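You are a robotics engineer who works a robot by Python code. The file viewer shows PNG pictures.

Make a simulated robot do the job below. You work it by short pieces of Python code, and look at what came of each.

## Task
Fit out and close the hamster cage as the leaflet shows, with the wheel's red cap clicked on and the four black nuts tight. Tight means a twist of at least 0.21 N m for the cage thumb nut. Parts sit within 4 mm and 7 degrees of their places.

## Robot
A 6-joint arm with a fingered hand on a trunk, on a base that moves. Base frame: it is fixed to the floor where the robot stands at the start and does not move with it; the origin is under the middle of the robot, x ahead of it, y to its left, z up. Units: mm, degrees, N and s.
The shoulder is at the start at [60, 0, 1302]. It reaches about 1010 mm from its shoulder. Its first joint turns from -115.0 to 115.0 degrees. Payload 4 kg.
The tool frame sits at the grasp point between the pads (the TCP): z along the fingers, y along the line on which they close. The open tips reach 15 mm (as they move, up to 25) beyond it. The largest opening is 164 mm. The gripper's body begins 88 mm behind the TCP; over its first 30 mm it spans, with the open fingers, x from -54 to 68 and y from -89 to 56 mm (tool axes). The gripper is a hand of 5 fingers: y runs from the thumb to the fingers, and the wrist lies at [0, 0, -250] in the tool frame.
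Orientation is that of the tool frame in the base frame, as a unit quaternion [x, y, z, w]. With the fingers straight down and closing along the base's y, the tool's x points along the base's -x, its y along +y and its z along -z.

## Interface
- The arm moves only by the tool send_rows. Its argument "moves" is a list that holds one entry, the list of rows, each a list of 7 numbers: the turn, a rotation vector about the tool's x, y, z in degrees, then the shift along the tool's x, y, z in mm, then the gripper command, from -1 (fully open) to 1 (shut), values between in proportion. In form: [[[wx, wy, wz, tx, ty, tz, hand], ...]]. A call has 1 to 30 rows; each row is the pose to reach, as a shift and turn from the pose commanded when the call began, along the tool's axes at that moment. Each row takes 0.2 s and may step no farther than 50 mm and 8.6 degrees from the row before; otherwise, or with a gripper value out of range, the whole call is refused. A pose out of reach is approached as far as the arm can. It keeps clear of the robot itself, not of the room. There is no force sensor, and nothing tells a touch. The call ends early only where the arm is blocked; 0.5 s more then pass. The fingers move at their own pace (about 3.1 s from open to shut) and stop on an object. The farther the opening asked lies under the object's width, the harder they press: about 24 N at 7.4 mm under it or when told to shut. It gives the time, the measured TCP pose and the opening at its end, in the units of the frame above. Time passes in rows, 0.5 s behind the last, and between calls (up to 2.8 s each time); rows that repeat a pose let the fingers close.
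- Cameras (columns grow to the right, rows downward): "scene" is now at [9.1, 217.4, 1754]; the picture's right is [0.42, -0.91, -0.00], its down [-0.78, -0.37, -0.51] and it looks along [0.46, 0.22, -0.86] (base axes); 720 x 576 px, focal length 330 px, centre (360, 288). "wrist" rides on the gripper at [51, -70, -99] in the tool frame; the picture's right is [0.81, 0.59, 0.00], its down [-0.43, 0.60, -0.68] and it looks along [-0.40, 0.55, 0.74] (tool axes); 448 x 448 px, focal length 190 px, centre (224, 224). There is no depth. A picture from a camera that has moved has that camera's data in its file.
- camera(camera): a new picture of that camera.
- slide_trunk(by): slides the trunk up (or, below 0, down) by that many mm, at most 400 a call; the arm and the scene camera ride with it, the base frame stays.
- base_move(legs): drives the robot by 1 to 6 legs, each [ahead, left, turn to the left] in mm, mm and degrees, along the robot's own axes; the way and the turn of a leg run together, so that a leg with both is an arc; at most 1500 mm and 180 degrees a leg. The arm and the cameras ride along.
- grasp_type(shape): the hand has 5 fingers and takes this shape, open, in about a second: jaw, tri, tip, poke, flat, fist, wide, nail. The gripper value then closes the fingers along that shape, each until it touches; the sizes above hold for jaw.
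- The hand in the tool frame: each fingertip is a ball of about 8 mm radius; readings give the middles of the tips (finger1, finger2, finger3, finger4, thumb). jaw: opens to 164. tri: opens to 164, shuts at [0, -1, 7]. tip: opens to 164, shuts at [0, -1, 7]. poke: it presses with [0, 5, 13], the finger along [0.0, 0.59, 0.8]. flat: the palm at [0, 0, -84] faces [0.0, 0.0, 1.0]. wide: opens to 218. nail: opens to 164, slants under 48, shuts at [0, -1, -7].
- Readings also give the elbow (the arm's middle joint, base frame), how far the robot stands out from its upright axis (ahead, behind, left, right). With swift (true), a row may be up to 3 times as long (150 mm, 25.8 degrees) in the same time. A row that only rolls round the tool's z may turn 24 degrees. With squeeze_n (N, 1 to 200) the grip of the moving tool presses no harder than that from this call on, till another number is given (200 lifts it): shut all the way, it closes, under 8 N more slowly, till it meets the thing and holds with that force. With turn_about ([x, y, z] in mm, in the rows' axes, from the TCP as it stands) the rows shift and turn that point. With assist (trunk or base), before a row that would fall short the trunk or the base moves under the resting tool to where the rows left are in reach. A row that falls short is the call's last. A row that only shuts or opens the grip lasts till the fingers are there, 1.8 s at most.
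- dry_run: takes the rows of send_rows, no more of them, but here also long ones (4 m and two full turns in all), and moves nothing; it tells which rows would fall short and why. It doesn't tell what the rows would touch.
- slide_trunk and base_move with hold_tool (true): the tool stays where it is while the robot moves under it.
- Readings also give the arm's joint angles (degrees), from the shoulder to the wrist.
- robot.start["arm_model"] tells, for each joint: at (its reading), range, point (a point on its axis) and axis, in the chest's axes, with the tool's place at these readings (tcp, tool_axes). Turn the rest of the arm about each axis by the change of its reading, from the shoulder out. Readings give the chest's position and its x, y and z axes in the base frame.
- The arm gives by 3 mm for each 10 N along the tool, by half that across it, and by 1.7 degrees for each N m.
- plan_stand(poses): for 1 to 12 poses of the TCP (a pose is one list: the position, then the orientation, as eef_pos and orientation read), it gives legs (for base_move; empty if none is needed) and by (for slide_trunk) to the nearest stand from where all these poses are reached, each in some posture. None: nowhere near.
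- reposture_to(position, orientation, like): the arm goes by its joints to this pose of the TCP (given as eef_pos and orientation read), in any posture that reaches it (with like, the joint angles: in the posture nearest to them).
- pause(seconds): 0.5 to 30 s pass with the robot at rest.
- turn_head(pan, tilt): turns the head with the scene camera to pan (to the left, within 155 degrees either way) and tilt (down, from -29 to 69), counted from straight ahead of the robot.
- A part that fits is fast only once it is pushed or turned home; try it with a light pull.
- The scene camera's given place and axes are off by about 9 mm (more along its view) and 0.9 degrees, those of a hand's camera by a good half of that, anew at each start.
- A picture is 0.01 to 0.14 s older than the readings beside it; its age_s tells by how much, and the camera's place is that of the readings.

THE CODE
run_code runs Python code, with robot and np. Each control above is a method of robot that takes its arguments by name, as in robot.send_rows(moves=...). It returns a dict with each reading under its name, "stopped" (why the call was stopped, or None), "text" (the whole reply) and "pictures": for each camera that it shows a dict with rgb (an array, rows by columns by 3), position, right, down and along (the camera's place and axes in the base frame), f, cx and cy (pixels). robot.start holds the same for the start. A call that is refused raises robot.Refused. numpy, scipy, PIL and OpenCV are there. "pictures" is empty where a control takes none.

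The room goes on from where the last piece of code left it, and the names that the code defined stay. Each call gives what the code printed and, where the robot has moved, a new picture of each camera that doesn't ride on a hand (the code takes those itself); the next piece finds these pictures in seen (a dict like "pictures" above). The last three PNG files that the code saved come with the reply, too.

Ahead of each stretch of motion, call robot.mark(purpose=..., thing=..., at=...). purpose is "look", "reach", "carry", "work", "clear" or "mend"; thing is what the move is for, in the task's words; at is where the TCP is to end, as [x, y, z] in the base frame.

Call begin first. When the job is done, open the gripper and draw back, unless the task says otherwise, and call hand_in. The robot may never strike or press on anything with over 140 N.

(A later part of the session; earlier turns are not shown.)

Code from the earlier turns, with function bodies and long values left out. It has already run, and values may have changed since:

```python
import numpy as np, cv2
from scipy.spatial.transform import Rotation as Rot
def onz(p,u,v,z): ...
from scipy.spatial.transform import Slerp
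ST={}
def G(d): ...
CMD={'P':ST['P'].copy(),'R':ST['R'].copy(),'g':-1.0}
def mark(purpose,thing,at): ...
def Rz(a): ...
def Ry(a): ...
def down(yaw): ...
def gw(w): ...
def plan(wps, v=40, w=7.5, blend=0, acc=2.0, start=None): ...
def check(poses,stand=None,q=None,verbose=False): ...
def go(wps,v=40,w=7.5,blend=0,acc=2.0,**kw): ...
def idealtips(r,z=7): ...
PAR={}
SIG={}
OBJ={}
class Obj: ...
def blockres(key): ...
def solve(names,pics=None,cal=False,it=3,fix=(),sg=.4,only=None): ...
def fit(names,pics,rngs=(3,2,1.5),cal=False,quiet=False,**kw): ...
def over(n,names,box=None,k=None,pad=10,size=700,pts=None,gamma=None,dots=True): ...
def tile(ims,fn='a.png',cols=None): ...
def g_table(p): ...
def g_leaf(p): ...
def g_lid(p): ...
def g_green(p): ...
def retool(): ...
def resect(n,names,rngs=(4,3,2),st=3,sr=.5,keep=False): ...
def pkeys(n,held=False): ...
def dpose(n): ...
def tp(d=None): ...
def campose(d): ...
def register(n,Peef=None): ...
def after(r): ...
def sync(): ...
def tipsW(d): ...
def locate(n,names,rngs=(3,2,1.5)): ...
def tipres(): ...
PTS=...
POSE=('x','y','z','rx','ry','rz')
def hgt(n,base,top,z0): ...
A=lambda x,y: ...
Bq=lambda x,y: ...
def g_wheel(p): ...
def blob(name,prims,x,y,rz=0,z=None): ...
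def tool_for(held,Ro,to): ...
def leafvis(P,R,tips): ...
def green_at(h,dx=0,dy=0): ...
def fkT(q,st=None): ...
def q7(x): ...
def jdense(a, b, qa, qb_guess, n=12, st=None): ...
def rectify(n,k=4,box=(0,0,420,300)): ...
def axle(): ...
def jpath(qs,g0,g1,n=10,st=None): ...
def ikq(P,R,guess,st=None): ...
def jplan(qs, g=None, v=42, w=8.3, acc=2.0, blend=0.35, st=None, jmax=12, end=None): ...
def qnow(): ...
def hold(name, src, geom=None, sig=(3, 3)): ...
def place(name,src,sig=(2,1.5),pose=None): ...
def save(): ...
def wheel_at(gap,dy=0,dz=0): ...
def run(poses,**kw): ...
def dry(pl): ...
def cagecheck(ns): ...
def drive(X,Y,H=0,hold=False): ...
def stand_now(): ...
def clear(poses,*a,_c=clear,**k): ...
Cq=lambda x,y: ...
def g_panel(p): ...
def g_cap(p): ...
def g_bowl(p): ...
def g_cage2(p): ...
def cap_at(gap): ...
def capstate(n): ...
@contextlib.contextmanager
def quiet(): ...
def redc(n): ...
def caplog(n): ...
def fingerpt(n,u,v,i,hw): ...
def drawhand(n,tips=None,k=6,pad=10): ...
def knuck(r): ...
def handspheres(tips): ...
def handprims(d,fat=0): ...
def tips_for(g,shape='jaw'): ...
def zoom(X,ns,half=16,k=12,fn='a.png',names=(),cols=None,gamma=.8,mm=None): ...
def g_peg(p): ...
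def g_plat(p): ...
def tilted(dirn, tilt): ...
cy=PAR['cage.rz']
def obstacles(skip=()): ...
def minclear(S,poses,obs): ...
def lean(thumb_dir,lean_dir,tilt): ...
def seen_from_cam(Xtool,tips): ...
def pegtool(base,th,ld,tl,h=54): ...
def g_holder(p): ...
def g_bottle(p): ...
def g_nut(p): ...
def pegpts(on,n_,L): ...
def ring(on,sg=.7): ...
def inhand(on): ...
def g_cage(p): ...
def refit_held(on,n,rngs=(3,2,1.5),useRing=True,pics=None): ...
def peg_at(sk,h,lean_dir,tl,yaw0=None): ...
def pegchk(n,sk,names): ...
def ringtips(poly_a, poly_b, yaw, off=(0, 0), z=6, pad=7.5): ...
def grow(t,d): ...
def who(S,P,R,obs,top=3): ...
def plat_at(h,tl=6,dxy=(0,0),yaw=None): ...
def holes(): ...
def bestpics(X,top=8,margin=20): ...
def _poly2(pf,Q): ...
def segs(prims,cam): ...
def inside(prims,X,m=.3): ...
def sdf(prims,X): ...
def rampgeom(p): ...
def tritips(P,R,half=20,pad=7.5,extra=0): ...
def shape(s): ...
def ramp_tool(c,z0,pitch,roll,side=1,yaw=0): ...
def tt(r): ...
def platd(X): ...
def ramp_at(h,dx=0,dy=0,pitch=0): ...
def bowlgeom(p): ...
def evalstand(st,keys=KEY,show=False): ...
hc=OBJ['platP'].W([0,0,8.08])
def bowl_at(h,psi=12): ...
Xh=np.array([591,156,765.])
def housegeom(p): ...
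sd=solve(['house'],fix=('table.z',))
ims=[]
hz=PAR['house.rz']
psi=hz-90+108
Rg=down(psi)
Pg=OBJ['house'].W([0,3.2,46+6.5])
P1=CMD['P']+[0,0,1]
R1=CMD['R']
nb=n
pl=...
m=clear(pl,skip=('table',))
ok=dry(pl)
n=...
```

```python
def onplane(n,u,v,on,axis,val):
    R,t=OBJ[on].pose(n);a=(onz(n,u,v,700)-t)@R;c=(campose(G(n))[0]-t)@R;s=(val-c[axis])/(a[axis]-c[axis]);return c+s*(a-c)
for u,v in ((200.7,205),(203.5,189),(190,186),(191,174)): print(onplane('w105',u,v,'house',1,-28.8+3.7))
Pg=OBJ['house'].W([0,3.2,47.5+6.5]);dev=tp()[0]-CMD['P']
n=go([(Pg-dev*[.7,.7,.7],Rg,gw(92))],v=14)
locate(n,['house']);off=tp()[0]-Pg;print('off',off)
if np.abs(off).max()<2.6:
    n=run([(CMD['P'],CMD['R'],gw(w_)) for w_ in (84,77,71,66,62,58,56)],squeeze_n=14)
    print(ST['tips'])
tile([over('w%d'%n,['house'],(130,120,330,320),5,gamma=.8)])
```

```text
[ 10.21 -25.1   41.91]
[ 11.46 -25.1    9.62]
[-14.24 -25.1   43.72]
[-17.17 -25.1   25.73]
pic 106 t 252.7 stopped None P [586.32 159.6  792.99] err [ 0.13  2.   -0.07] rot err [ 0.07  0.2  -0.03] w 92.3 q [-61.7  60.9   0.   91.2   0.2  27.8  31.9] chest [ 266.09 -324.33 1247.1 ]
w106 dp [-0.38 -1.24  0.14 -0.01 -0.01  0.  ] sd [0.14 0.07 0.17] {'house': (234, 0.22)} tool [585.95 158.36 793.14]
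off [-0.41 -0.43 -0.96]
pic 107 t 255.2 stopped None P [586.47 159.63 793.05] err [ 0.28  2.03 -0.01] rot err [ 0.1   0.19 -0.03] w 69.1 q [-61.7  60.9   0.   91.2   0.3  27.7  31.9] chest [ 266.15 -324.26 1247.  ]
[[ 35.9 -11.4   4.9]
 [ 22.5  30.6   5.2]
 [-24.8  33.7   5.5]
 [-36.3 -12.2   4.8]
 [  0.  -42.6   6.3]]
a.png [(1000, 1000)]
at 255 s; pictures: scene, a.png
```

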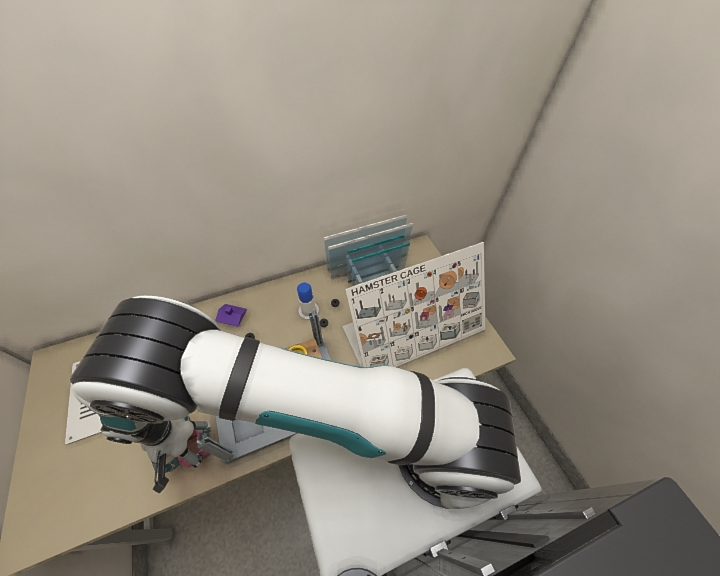

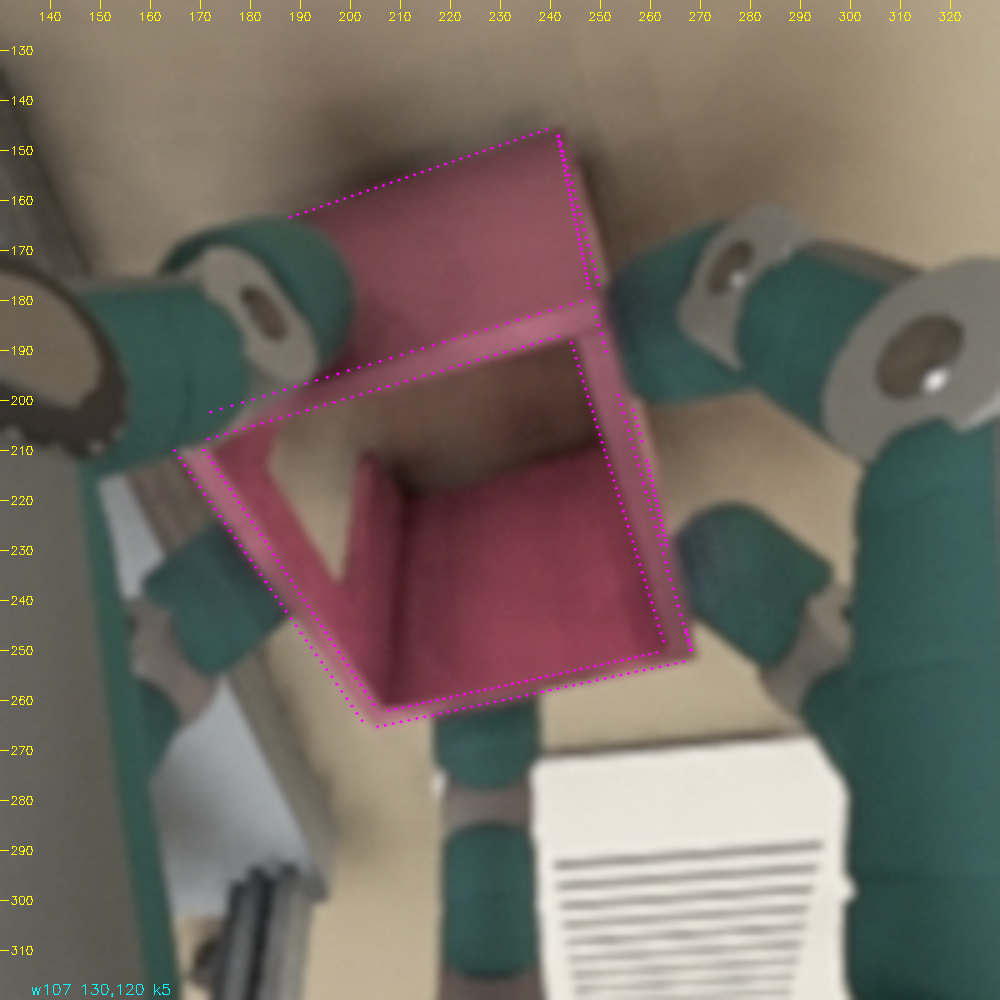

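```python
locate(107,['lid','cage'])
hold('houseH','house',sig=(2,1.5))
fit(['houseH'],['w107'],(2,1.5),only=POSE);inhand('houseH')
hr=OBJ['cage'].W([-56.2,92.4,-6]);print(hr)
def house_at(h,dx=0,dy=0): return tool_for('houseH',Rz(cy-90),hr+[dx,dy,h])
Ph,Rh=house_at(26)
P0=CMD['P'].copy();R0=CMD['R'];Rm=Slerp([0,1],Rot.from_matrix([R0,Rh]))
wps=[(P0+[2,3,40],R0,None,.5),(P0+[14,8,125],Rm(.08).as_matrix()),(np.array([612,110,995]),Rm(.4).as_matrix()),(np.array([600,30,990]),Rm(.75).as_matrix()),(Ph+[3,-6,95],Rh),(Ph+[1,-3,40],Rh,None,.8),(Ph,Rh,None,.45)]
pl=plan(wps,v=42,w=8.3,blend=.8)
m=clear(pl,held='houseH',tips=ST['tips'],skip=('table',));ok=dry(pl[:30]);check(pl)
print(who(handspheres(idealtips(52)),*house_at(0),obstacles(skip=('table',)),4))
if ok and m>7 and len(pl)<=30:
    mark('carry','pink house',house_at(0)[0])
    n=run(pl);print(ST['tips'])
    locate(n,['cage','rampP'])
    fit(['houseH'],['w%d'%n],(2,1.5),only=POSE);inhand('houseH');print(OBJ['houseH'].W([0,0,0])-hr,tp()[0]-CMD['P'])
    tile([over('w%d'%n,['houseH','cage'],(130,100,330,300),5,gamma=.8),over('s%d'%n,['houseH','cage'],(205,385,285,465),12,gamma=.8)])
```

```text
w107 dp [ 0.22 -1.57 -0.37  0.08 -0.04  0.01] sd [0.09 0.11 0.18] {'lid': (44, 0.04), 'cage': (207, 0.25)} tool [586.7  158.06 792.68]
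houseH {'x': '-2.18+-0.19', 'y': '-1.43+-0.23', 'z': '52.40+-0.19', 'rx': '0.09+-0.16', 'ry': '0.97+-0.17', 'rz': '-0.25+-0.14', 'a': np.float64(34.8), 'b': np.float64(28.8), 'h': np.float64(55.37), 't': np.float64(3.73)}
houseH     {'w107': (215, 0.28)}
houseH world origin [586.39 155.62 740.27] axis [ 0.01 -0.01  1.  ] tilt from vertical 1.0 | in tool [-2.18 -1.43 52.4 ] axis [-0.01  0.   -1.  ] tilt 0.7
[584.41  16.26 755.48]
clear: cage/kth 8.6@20, cage/th 9.6@20, wheelP/k2 14.1@17.5, cage/held 14.3@10.5, cage/palm 14.3@20, wheelP/k1 14.7@18.5, wheelP/f2 15.1@17.5, wheelP/f1 15.7@18.5, studs/kth 20.4@16.5, studs/th 21.4@16.5, studs/held 21.7@10, studs/palm 24.3@20
dry: ['every row is in reach']
21 rows; max err 0.0 qmin [-61.64  26.46  91.73   0.07  16.82  31.86] qmax [-51.54  60.48 121.92   1.44  41.23 122.25] max step 7.865228710428269 end [-52.23  46.7  117.18   1.44  16.82 122.25]
[(('cage', 14), 7.8), (('cage', 4), 8.8), (('wheelP', 10), 12.2), (('wheelP', 0), 13.2)]
pic 108 t 260.0 stopped None P [586.84  17.34 835.74] err [-0.72  1.49  1.9 ] rot err [ 0.08 -0.05 -0.22] w 69.0 q [-52.5  46.    0.  117.3   1.6  17.1 122.5] chest [ 266.23 -324.96 1247.  ]
[[ 36.  -11.7   4.6]
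 [ 21.9  29.8   5.7]
 [-24.8  33.7   5.5]
 [-36.3 -12.2   4.8]
 [  0.9 -43.    6.3]]
w108 dp [-0.67 -0.3   0.33  0.09  0.02  0.08] sd [0.12 0.05 0.19] {'cage': (230, 0.42), 'rampP': (31, 0.54)} tool [586.17  17.03 836.07]
houseH {'x': '-2.25+-0.20', 'y': '-1.73+-0.16', 'z': '52.21+-0.18', 'rx': '0.04+-0.16', 'ry': '0.99+-0.22', 'rz': '0.40+-0.17', 'a': np.float64(34.8), 'b': np.float64(28.8), 'h': np.float64(55.37), 't': np.float64(3.73)}
houseH     {'w108': (213, 0.25)}
houseH world origin [582.89  17.86 783.9 ] axis [-0. -0.  1.] tilt from vertical 0.1 | in tool [-2.25 -1.73 52.21] axis [-0.01 -0.   -1.  ] tilt 0.8
[-1.52  1.61 28.42] [-1.39  1.18  2.23]
a.png [(1000, 1000), (960, 960)]
at 260 s; pictures: scene, a.png
```

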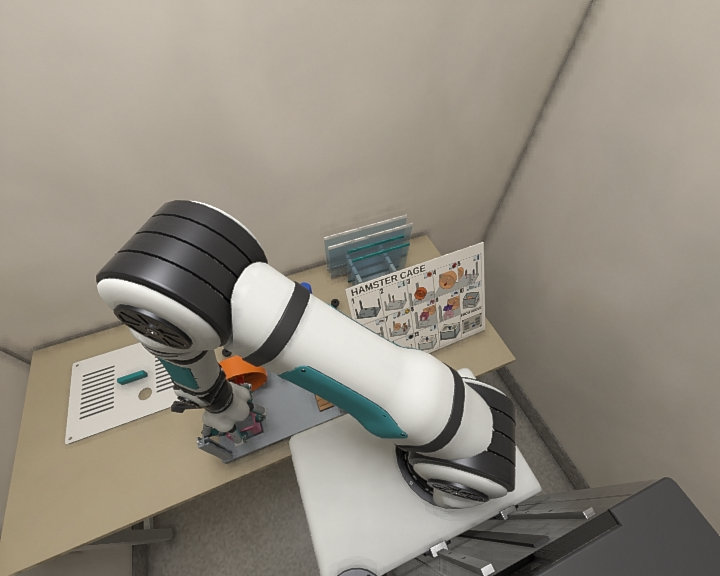

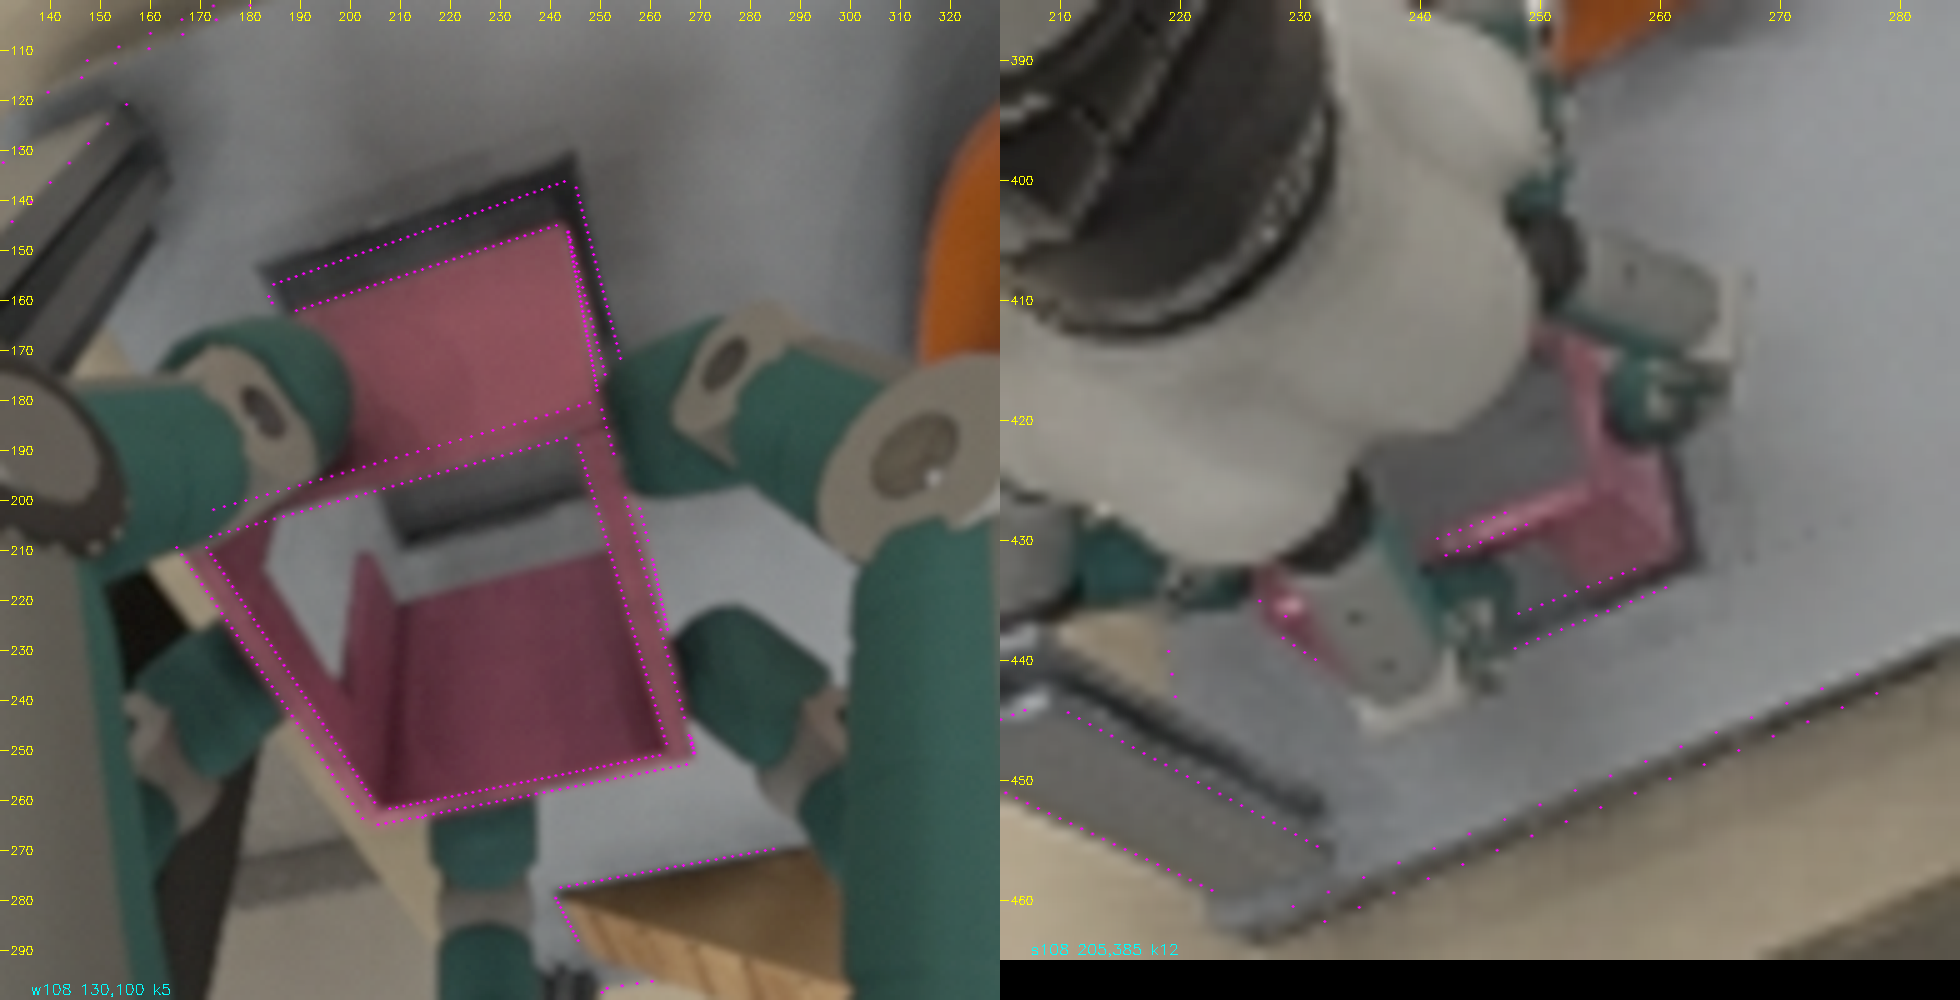

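```python
cs=[onplane('w108',u,v,'cage',2,0) for u,v in ((181.3,153.2),(245.4,130.0),(211,210))];print(cs)
def recgeom(p): return [('rect',-p.a,-p.b,p.a,p.b,0)]
Obj('hrec',recgeom,dict(x=((cs[0][0]+cs[1][0])/2,2),y=((cs[0][1]+cs[2][1])/2,2),z=(0,0),a=(abs(cs[0][0]-cs[1][0])/2,2),b=(abs(cs[0][1]-cs[2][1])/2,2)),parent='cage',pics=[0,108])
fit(['hrec'],['w108','s103','s94','s86'],(1.5,1.5),only=('x','y','a','b'))
print(OBJ['hrec'].pose()[1],hr)
tile([over('w108',['hrec'],(170,115,270,225),8,gamma=.6),over('s103',['hrec'],(220,400,275,455),16,gamma=.8)])
```

```text
[array([-86.04, 131.18,   0.  ]), array([-24.04, 131.27,   0.  ]), array([-84.84,  59.13,   0.  ])]
hrec {'x': '-56.05+-0.11', 'y': '94.33+-0.13', 'a': '30.60+-0.11', 'b': '36.30+-0.13'}
hrec     {'w108': (38, 0.31), 's103': (32, 0.28), 's94': (21, 0.08), 's86': (21, 0.07)}
[584.53  18.19 761.48] [584.41  16.26 755.48]
a.png [(800, 880), (880, 880)]
at 260 s; pictures: a.png
```

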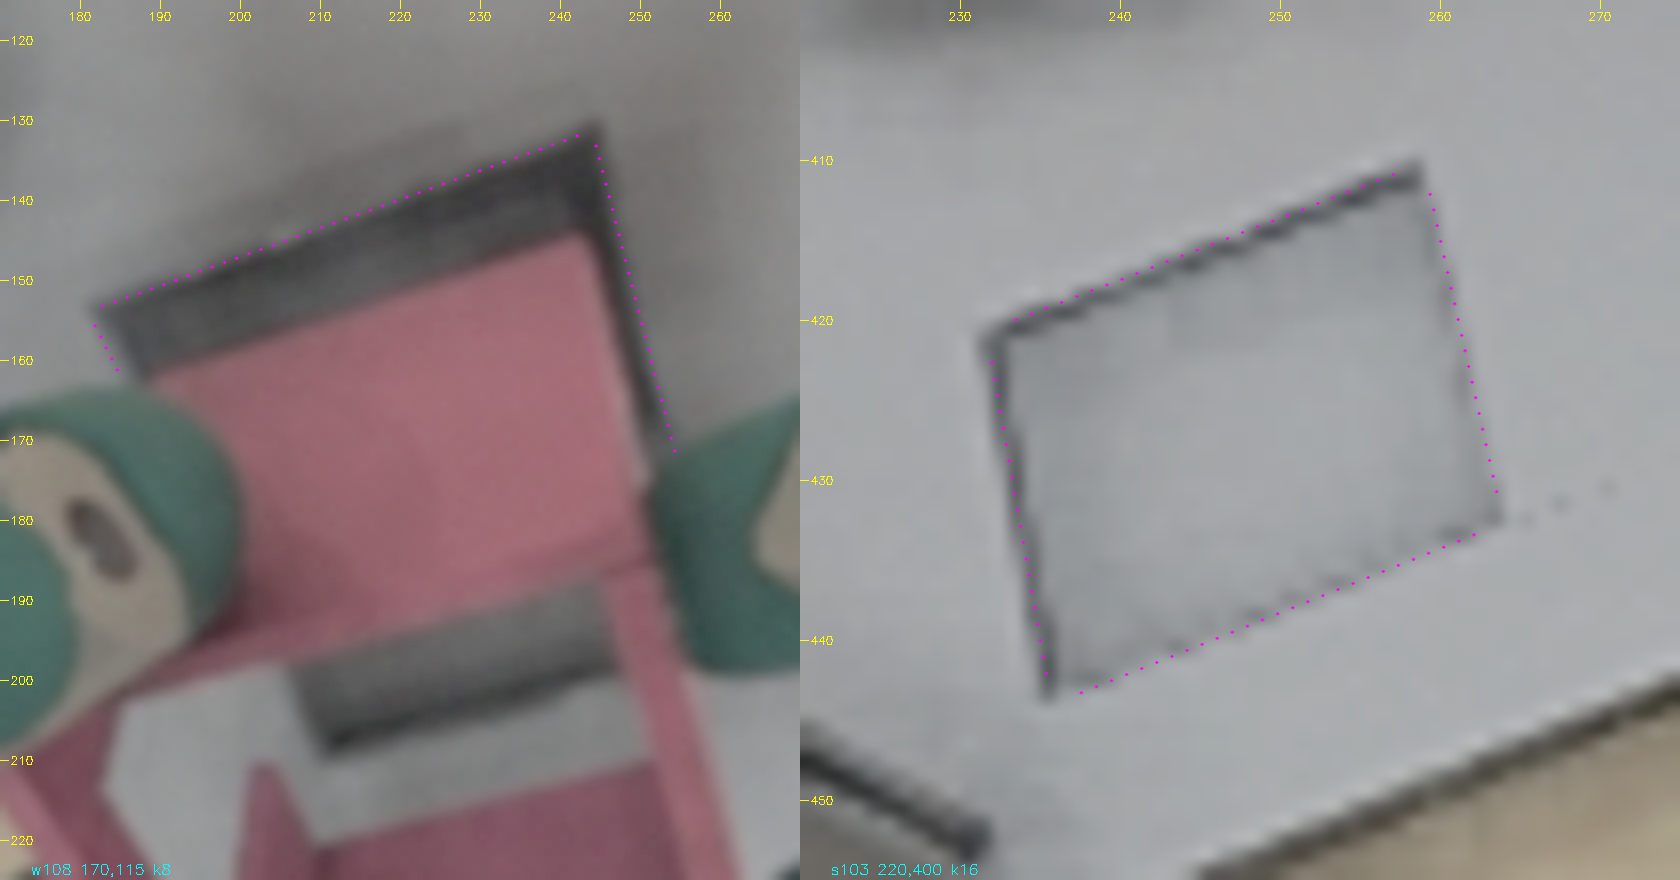

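```python
hr=OBJ['cage'].W([-55.6,94.6,-6.5]);OBJ['hrec'].pics=[0,999]
P,R=house_at(9);dev=tp()[0]-CMD['P']
n=go([(P-dev*.8,R,None)],v=7)
locate(n,['cage','rampP']);off=OBJ['houseH'].W([0,0,0])-hr;print(off,tp()[0]-CMD['P'])
if np.abs(off[:2]).max()<1.6:
    n=go([(CMD['P']+[-off[0]*.6,-off[1]*.6,-off[2]-2],R,None)],v=5)
    locate(n,['cage','rampP']);off=OBJ['houseH'].W([0,0,0])-hr;print(off,tp()[0]-CMD['P'],ST['tips'].ravel())
tile([over('w%d'%n,['houseH','hrec'],(160,120,290,280),6,gamma=.7),over('s%d'%n,['houseH'],(205,385,285,465),12,gamma=.8)])
```

```text
pic 109 t 261.3 stopped None P [589.62  17.76 815.3 ] err [0.17 0.92 0.93] rot err [-0.04 -0.1  -0.24] w 69.1 q [-52.3  49.3   0.  115.5   1.7  15.8 121.7] chest [ 266.37 -324.95 1247.1 ]
w109 dp [-0.25 -0.37  0.27  0.03  0.03  0.03] sd [0.12 0.05 0.23] {'cage': (193, 0.22), 'rampP': (32, 1.21)} tool [589.37  17.38 815.57]
[ 1.11 -0.4   8.42] [-0.07  0.54  1.2 ]
pic 110 t 262.6 stopped None P [588.63  18.39 806.68] err [-0.15  1.3   2.73] rot err [ 0.1  -0.16 -0.28] w 69.1 q [-52.4  50.8   0.  114.9   1.6  14.8 121.9] chest [ 266.4  -327.29 1246.5 ]
w110 dp [ 0.11 -0.72 -0.06  0.06  0.03  0.04] sd [0.11 0.06 0.24] {'cage': (192, 0.26), 'rampP': (33, 1.0)} tool [588.74  17.67 806.62]
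[ 0.54  0.04 -0.54] [-0.04  0.59  2.67] [ 36.  -11.7   4.6  21.9  29.8   5.7 -24.8  33.7   5.5 -36.3 -12.2   4.8   0.9 -43.    6.3]
a.png [(780, 960), (960, 960)]
at 263 s; pictures: scene, a.png
```

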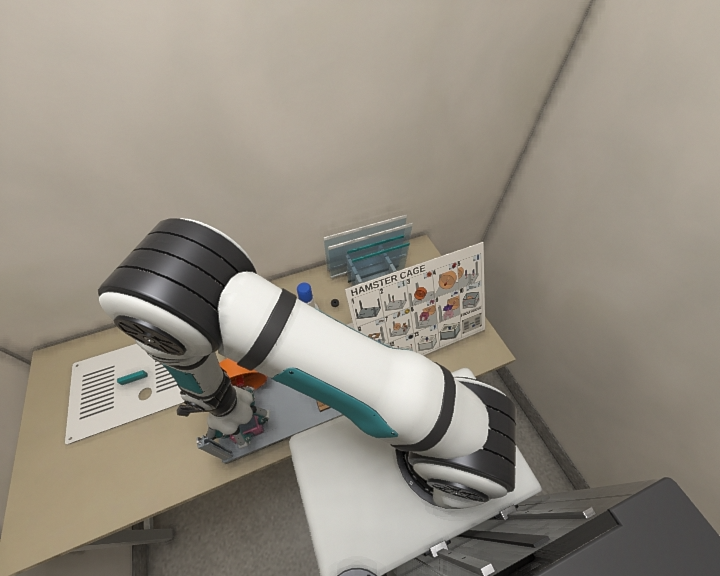

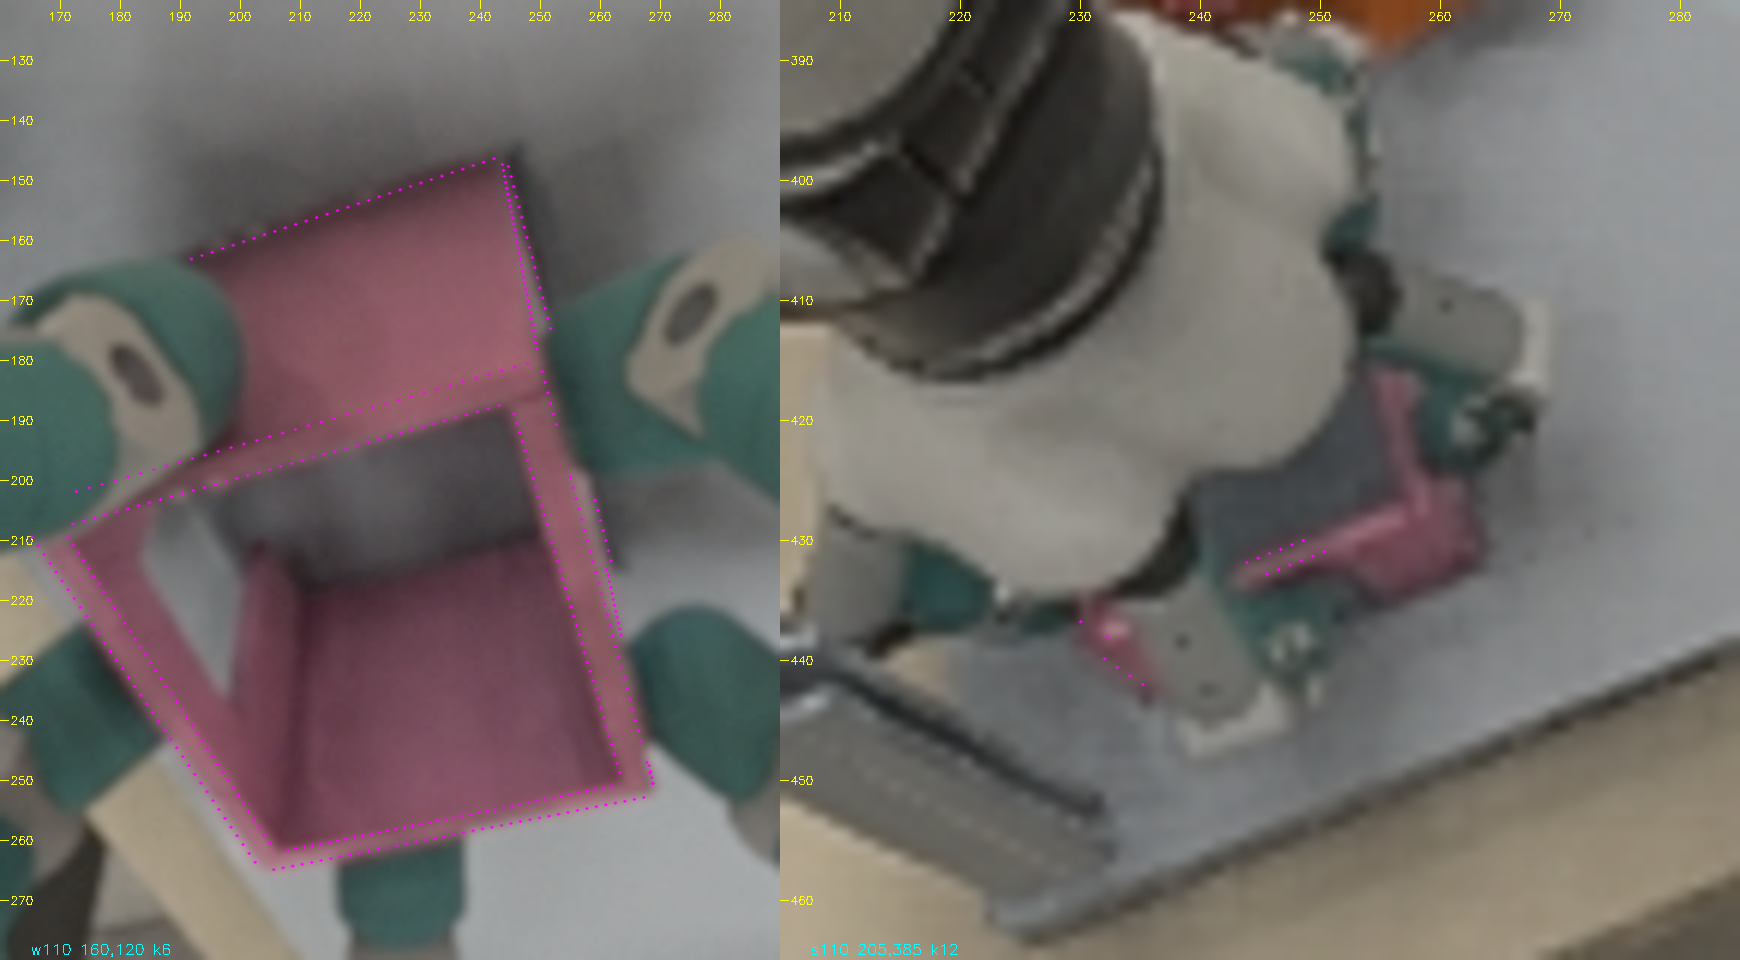

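```python
Xr=np.array([950,15,760.])
bp=[b for b in bestpics(Xr,200,5) if b[1][0]=='w'];print([(b[0],b[1],b[3]) for b in bp[:30]])
zoom(Xr,['w79','w82','w83','w85','w72','s94','s103','w107'],half=40,k=6,mm=65,cols=4)
```

```text
[(1.59, 'w79', [866.0, -84.0, 902.0]), (1.58, 'w82', [866.0, -81.0, 901.0]), (0.72, 'w74', [885.0, 350.0, 848.0]), (0.72, 'w73', [884.0, 349.0, 849.0]), (0.71, 'w9', [605.0, -88.0, 1021.0]), (0.68, 'w72', [882.0, 351.0, 890.0]), (0.65, 'w11', [617.0, -92.0, 851.0]), (0.64, 'w12', [618.0, -93.0, 835.0]), (0.63, 'w15', [617.0, -93.0, 817.0]), (0.63, 'w14', [618.0, -92.0, 818.0]), (0.63, 'w13', [618.0, -93.0, 822.0]), (0.63, 'w103', [613.0, -117.0, 937.0]), (0.63, 'w10', [605.0, -90.0, 871.0]), (0.62, 'w102', [612.0, -118.0, 947.0]), (0.61, 'w101', [614.0, -114.0, 955.0]), (0.6, 'w26', [596.0, -96.0, 816.0]), (0.59, 'w25', [592.0, -96.0, 816.0]), (0.58, 'w53', [577.0, -95.0, 813.0]), (0.58, 'w52', [576.0, -95.0, 813.0]), (0.58, 'w51', [575.0, -95.0, 813.0]), (0.58, 'w46', [578.0, -96.0, 814.0]), (0.58, 'w45', [576.0, -96.0, 813.0]), (0.57, 'w77', [659.0, -216.0, 886.0]), (0.57, 'w57', [570.0, -96.0, 811.0]), (0.57, 'w56', [570.0, -96.0, 811.0]), (0.57, 'w55', [571.0, -96.0, 812.0]), (0.57, 'w54', [571.0, -96.0, 812.0]), (0.57, 'w50', [573.0, -95.0, 813.0]), (0.57, 'w49', [571.0, -95.0, 812.0]), (0.57, 'w47', [569.0, -96.0, 812.0])]
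a.png [(414, 414), (412, 412), (472, 464), (427, 427), (440, 440), (450, 450), (440, 440), (472, 472)]
at 263 s; pictures: a.png
```

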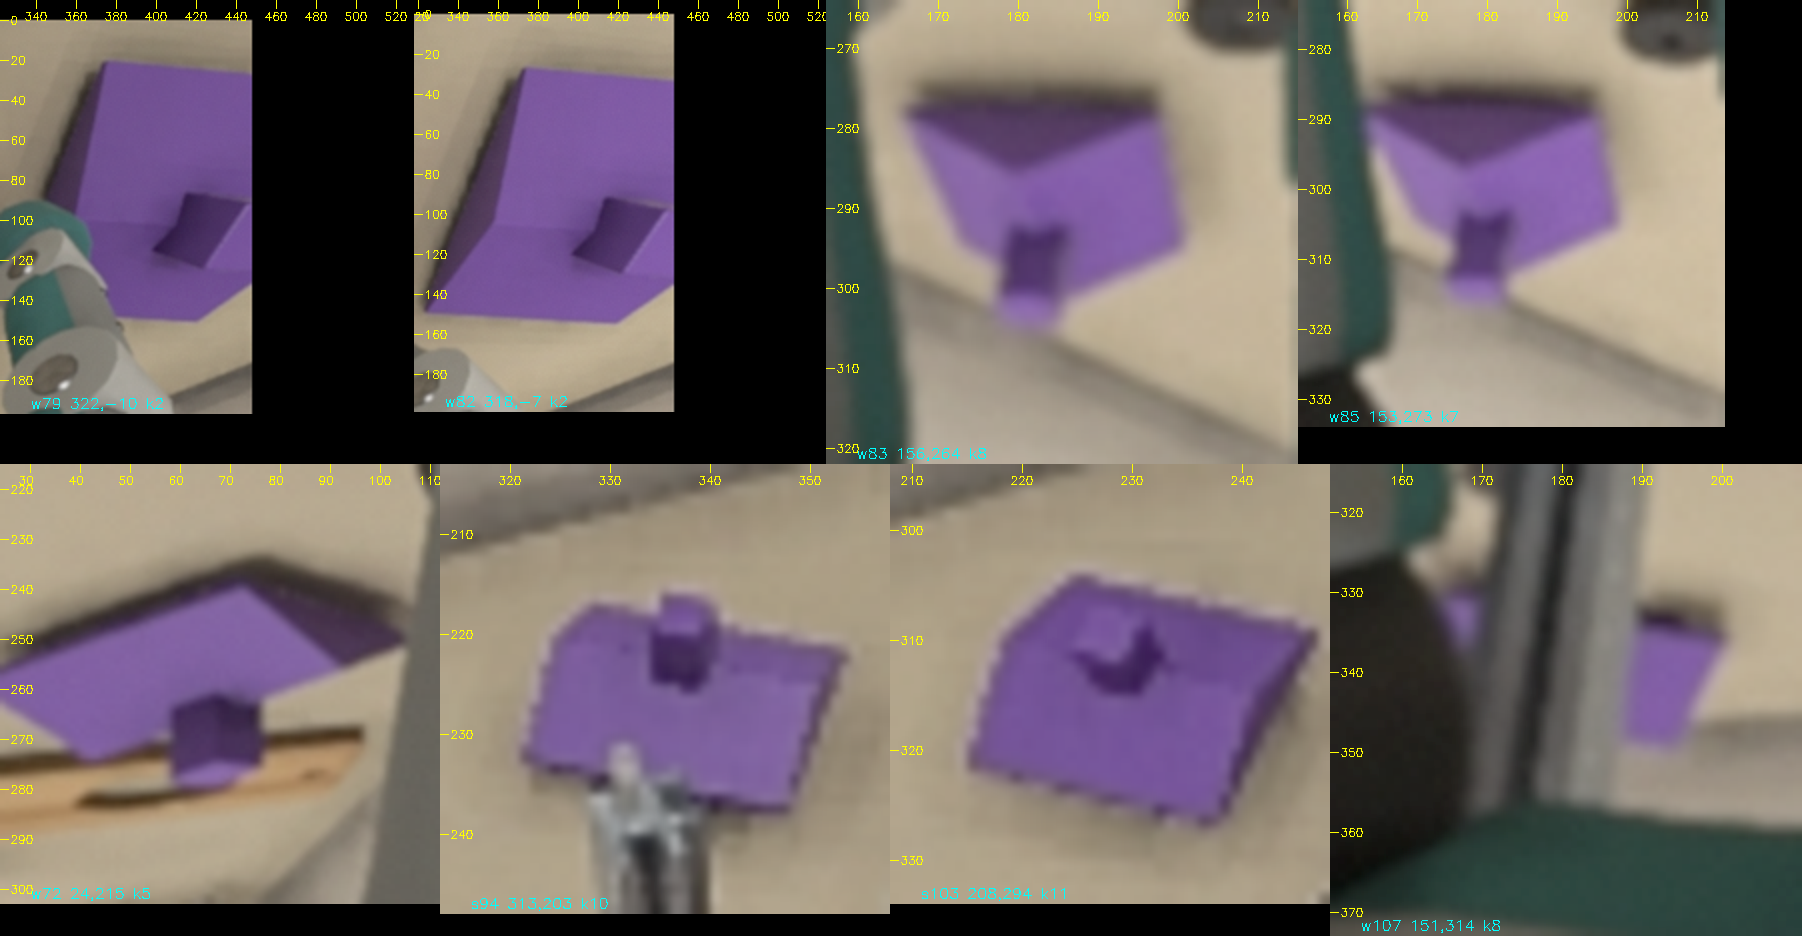

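```python
def roofgeom(p): return [('prism',[(-p.a,p.z0),(p.a,p.z0),(p.a,p.z0+p.e),(0,p.h),(-p.a,p.z0+p.e)],-p.b,p.b),('box',(-p.k,-p.k2,p.h-8),(p.k,p.k2,p.hk)),('sbox',(-23.5,-29.5,0),(23.5,29.5,p.z0+.5))]
Obj('roof',roofgeom,dict(x=(953,8),y=(10,8),z='table.z',rz=(-38,5),a=(34,4),b=(39,4),h=(28,5),z0=(7,3),e=(2,1),k=(7.5,1.5),k2=(7.5,1.5),hk=(48,6)),pics=[0,999])
def rp(a,b): return lambda p:np.array([a*p.a,b*p.b,p.h if a==0 else p.z0+p.e])
for n_,L in (('w82',[(-1,-1,373,27),(0,-1,358,105),(1,-1,323,149),(1,1,420,154)]),('s94',[(-1,1,321.3,233),(-1,-1,348,237.5),(1,-1,353.7,222),(1,1,328,216.7),(0,1,324,220)]),('w83',[(-1,-1,197.5,279),(1,-1,166,278.5),(0,-1,180,285.7),(-1,1,201,294.5)]),('w72',[(1,1,72,239),(0,1,92.5,255.5),(-1,1,105.5,250),(0,-1,42,274.5)])):
    for a,b,u,v in L: PTS.append(('roof',rp(a,b),n_,u,v,.8))
PTS[:]=[p for p in PTS if not(p[0]=='roof' and p[2]=='w72')]
PTS.append(('roof',lambda p:np.array([0,0,p.hk]),'w83',181.5,302.3,.8));PTS.append(('roof',lambda p:np.array([0,0,p.hk]),'s94',337.5,218,.8))
sd=solve(['roof'],fix=('table.z',));OBJ['roof'].show(sd)
fit(['roof'],['w79','w82','w83','w85','w72','s94','s103'],(2,1.5),fix=('table.z',))
zoom(OBJ['roof'].W([0,0,20]),['w79','w82','w83','w85','w72','s103'],half=40,k=7,mm=65,cols=3,names=['roof'])
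```

```text
roof {'x': '952.31+-0.60', 'y': '9.68+-0.52', 'z': np.float64(740.1), 'rz': '-34.69+-0.41', 'a': '33.93+-0.33', 'b': '39.91+-0.46', 'h': '27.53+-1.07', 'z0': '7.74+-1.22', 'e': '2.08+-0.95', 'k': '7.50+-1.50', 'k2': '7.50+-1.50', 'hk': '42.75+-1.46'}
roof {'x': '951.85+-0.07', 'y': '9.27+-0.09', 'z': np.float64(740.1), 'rz': '-34.61+-0.12', 'a': '34.15+-0.10', 'b': '38.89+-0.09', 'h': '27.11+-0.18', 'z0': '7.27+-0.23', 'e': '2.25+-0.28', 'k': '7.68+-0.05', 'k2': '8.14+-0.19', 'hk': '44.15+-0.18'}
roof     {'w79': (99, 0.66), 'w82': (199, 0.46), 'w83': (51, 0.62), 'w85': (46, 0.33), 'w72': (93, 0.41), 's94': (45, 0.36), 's103': (48, 0.27)}
a.png [(404, 404), (402, 402), (531, 531), (558, 549), (522, 522), (520, 520)]
at 263 s; pictures: a.png
```

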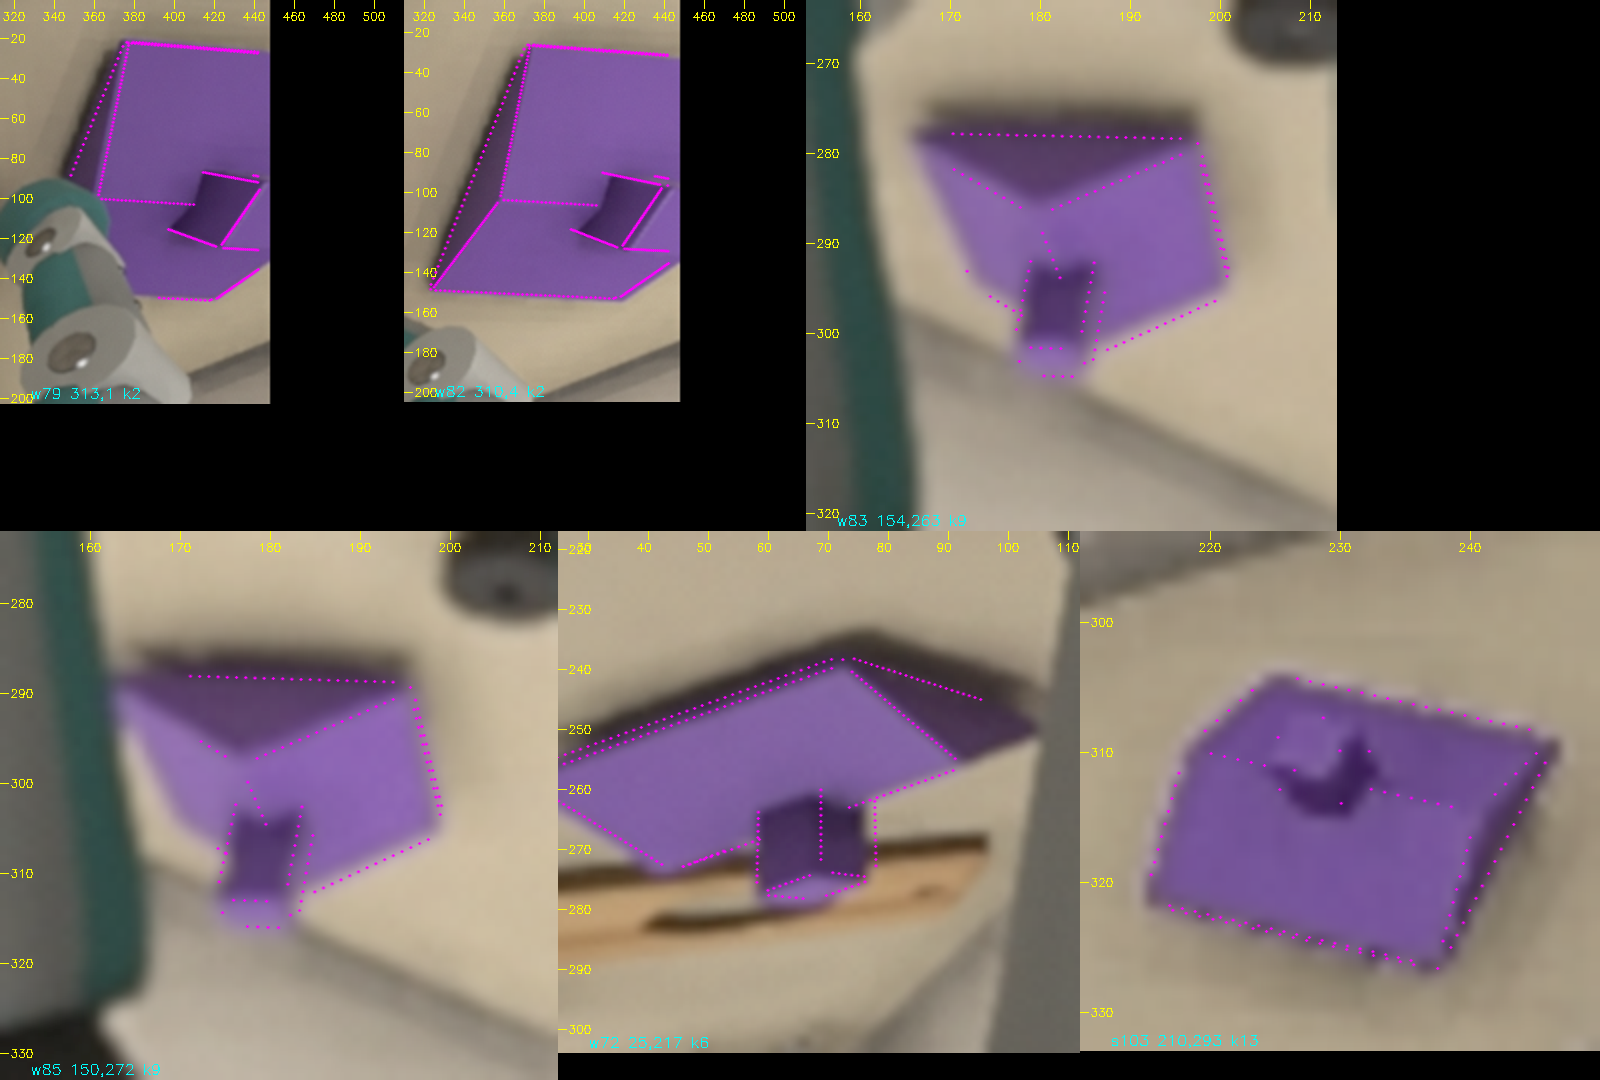

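```python
place('houseP','houseH');OBJ['houseH'].pics=[107,110]
P1=CMD['P']+[0,0,1.5];R1=CMD['R']
pl=[(P1,R1,gw(68)),(P1,R1,gw(79)),(P1,R1,gw(85))]
pl+=plan([(P1+[1,-1,25],R1,gw(85),.6),(P1+[8,-10,90],R1,gw(75)),(P1+[25,-12,160],R1,gw(65))],v=44,start=pl[-1],blend=.6)
m=clear(pl[2:],skip=('table',));ok=dry(pl)
Rg=down(PAR['roof.rz']+36);Pg=OBJ['roof'].W([0,0,37.5+6])
if ok and m>2:
    mark('clear','pink house',pl[-1][0])
    n=run(pl);nb=n
    locate(nb,['cage','rampP']);fit(['houseP'],['w%d'%nb],(2,1.5),only=POSE);print(OBJ['houseP'].W([0,0,0])-hr)
    pl=plan([(np.array([700,0,1005]),down(-50),gw(55)),(np.array([870,5,975]),down(-15),gw(48)),(Pg+[-5,0,110],Rg,gw(44)),(Pg+[0,0,35],Rg,gw(44),.6)],v=44,blend=.8)
    m=clear(pl,skip=('table',));ok=dry(pl);check(pl);print(ikq(Pg,Rg,q7([-28,85,40,0,55,30])))
    if ok and m>10:
        mark('reach','purple roof',Pg)
        n=run(pl)
        fit(['roof'],['w79','w82','w83','w85','w72','s94','s103','w%d'%n],(3,2,1.5),fix=('table.z',),pp=['w79','w82','w83','w85','w72','w%d'%n]);print(tp()[0]-CMD['P'])
        tile([over('w%d'%n,['roof'],(140,100,320,280),5,gamma=.8),over('w%d'%nb,['houseP'],(160,70,290,200),6,gamma=.8)])
```

```text
clear: houseP/th 4.8@1.5, wheelP/k2 5.4@3, wheelP/f2 6.4@3, wheelP/k1 8.0@2.5, houseP/f1 8.0@0, houseP/f3 8.1@0, cage/kth 8.4@0, houseP/f2 8.7@0, wheelP/f1 9.0@2.5, cage/th 9.4@0, houseP/f4 11.6@1.5, cage/palm 14.0@0, capP/k2 16.7@0, capP/f2 17.6@0
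dry: ['every row is in reach']
pic 111 t 266.1 stopped None P [613.47   4.83 963.17] err [-0.31 -0.26 -2.28] rot err [-0.08 -0.12 -0.33] w 63.7 q [-48.9  27.8   0.  120.8   0.8  31.9 119.3] chest [ 266.32 -327.22 1246.3 ]
w111 dp [ 0.16  0.58 -0.37  0.03  0.05  0.01] sd [0.22 0.08 0.19] {'cage': (256, 0.3), 'rampP': (30, 0.74)} tool [613.63   5.41 962.8 ]
houseP {'x': '585.46+-0.71', 'y': '17.82+-0.62', 'z': '753.23+-0.70', 'rx': '-0.07+-0.52', 'ry': '0.16+-0.68', 'rz': '0.25+-0.25', 'a': np.float64(34.8), 'b': np.float64(28.8), 'h': np.float64(55.37), 't': np.float64(3.73)}
houseP     {'w111': (121, 0.19)}
[ 0.48 -0.65 -1.75]
clear: all > 25
dry: ['every row is in reach']
15 rows; max err 0.0 qmin [-48.17  27.99  42.56   0.02  32.85  26.86] qmax [-28.36  81.37 119.83   0.69  56.8  116.5 ] max step 9.915802020773938 end [-28.36  81.37  42.56   0.02  56.14  26.86]
[-28.36  87.11   0.    36.73   0.02  56.23  26.86]
pic 112 t 269.5 stopped None P [949.61   9.1  819.14] err [-2.24 -0.18  0.54] rot err [ 0.04  0.07 -0.19] w 44.5 q [-28.3  79.6   0.   45.4   0.1  54.9  27.2] chest [ 268.7  -326.19 1245.9 ]
roof {'x': '951.36+-0.28', 'y': '8.82+-0.21', 'z': np.float64(740.1), 'rz': '-35.11+-0.10', 'a': '33.93+-0.10', 'b': '39.90+-0.10', 'h': '27.12+-0.33', 'z0': '7.95+-0.38', 'e': '1.94+-0.24', 'k': '7.80+-0.04', 'k2': '7.34+-0.16', 'hk': '44.36+-0.32'}
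roof     {'w79': (162, 0.17), 'w82': (224, 0.16), 'w83': (50, 0.14), 'w85': (45, 0.18), 'w72': (97, 0.33), 's94': (44, 0.32), 's103': (48, 0.2), 'w112': (110, 0.42)}
[-2.21 -0.35  0.97]
a.png [(900, 900), (780, 780)]
at 269 s; pictures: scene, a.png
```

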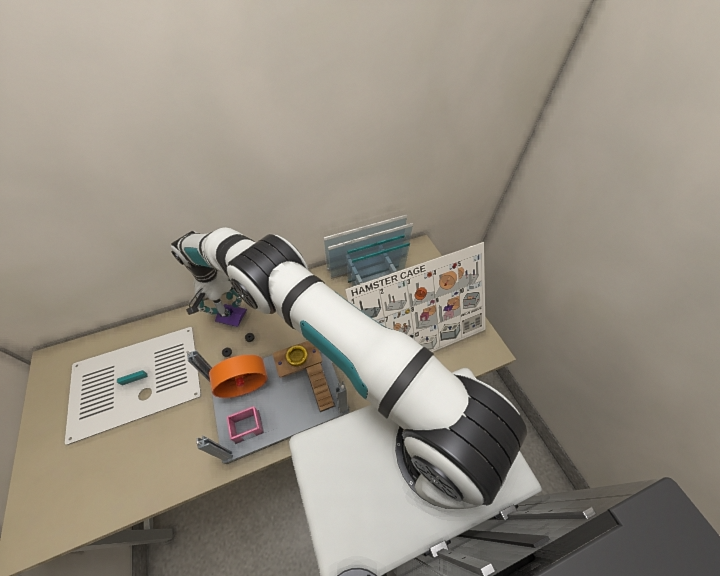

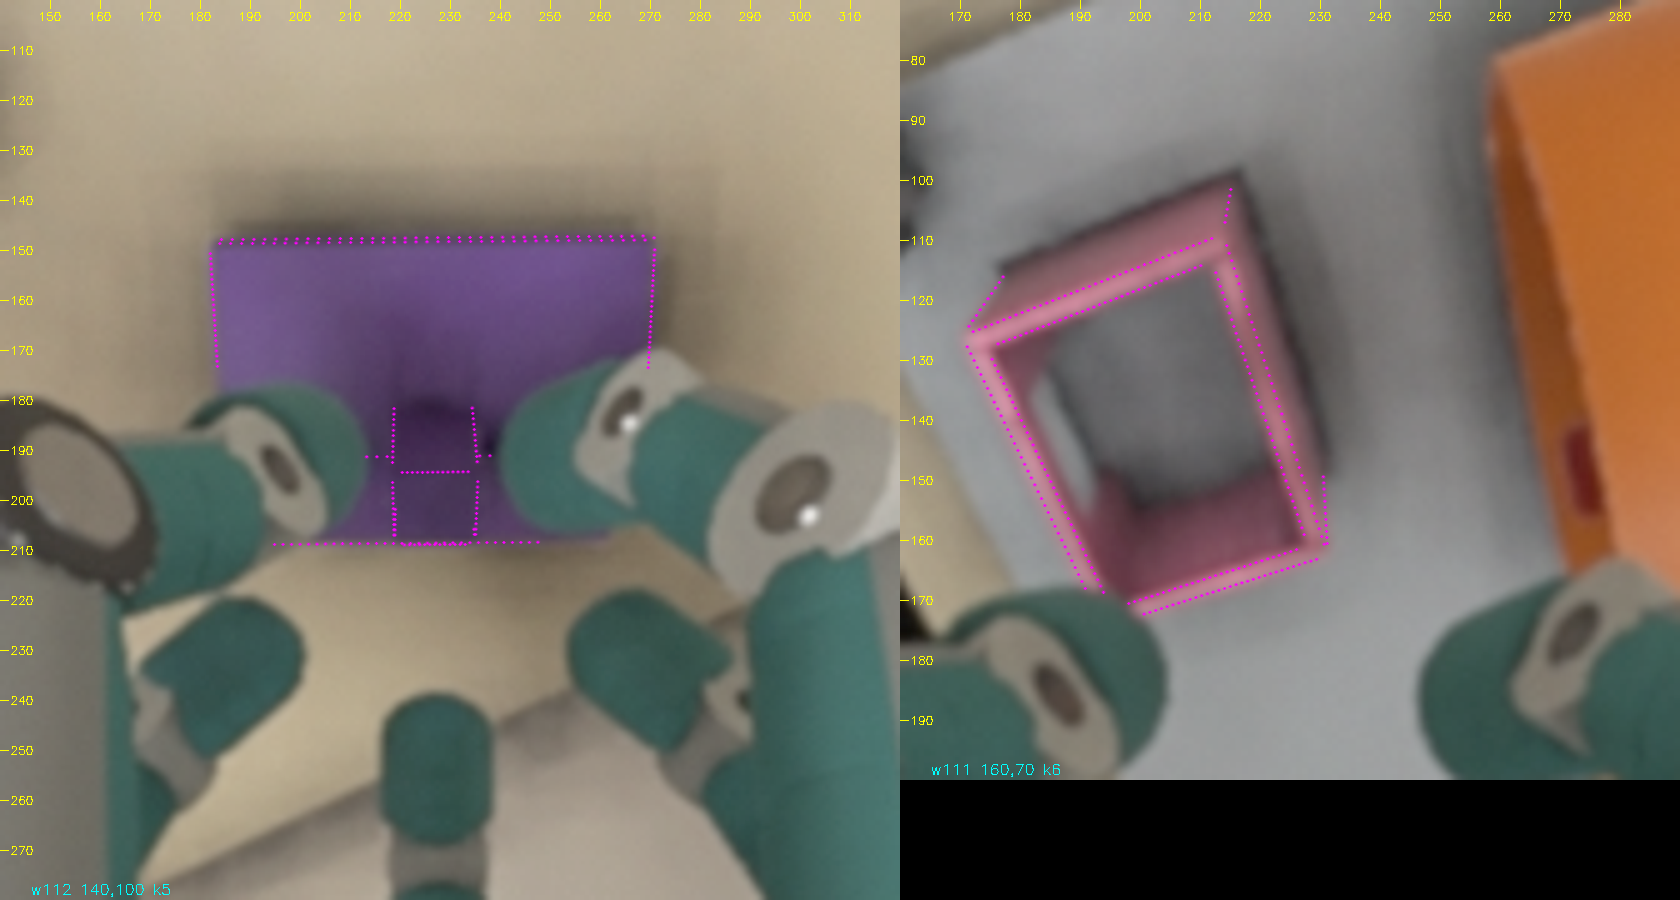

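```python
Rg=down(PAR['roof.rz']+36);Pg=OBJ['roof'].W([0.5,0,42]);dev=tp()[0]-CMD['P']
n=go([(Pg-dev*[.8,.8,.8],Rg,gw(38))],v=12)
locate(n,['roof']);off=tp()[0]-Pg;print('off',off)
if np.abs(off).max()<2.2:
    n=run([(CMD['P'],CMD['R'],gw(w_)) for w_ in (31,26,22,19,17,15,14)],squeeze_n=16)
    print(ST['tips'])
tile([over('w%d'%n,['roof'],(140,130,320,290),5,gamma=.8)])
```

```text
pic 113 t 270.9 stopped None P [954.11   9.99 781.38] err [0.58 1.18 0.06] rot err [0.13 0.03 0.23] w 38.8 q [-28.2  86.7   0.   37.3   0.1  55.8  27.1] chest [ 268.7  -326.19 1245.9 ]
w113 dp [-0.89 -0.16 -0.44 -0.02  0.    0.01] sd [0.21 0.19 0.29] {'roof': (129, 0.35)} tool [953.22   9.84 780.94]
off [ 1.45  1.31 -1.16]
pic 114 t 274.2 stopped None P [953.83   9.71 781.74] err [0.3  0.9  0.42] rot err [ 0.16 -0.02  0.24] w 27.7 q [-28.2  86.4   0.   37.8   0.1  55.5  27.1] chest [ 268.7  -326.19 1245.8 ]
[[ 13.1  -5.5   2.9]
 [  8.5  11.3   3.5]
 [ -8.6  12.4   3.2]
 [-12.7  -4.    3.4]
 [ -0.4 -15.1   2.8]]
a.png [(900, 800)]
at 274 s; pictures: scene, a.png
```

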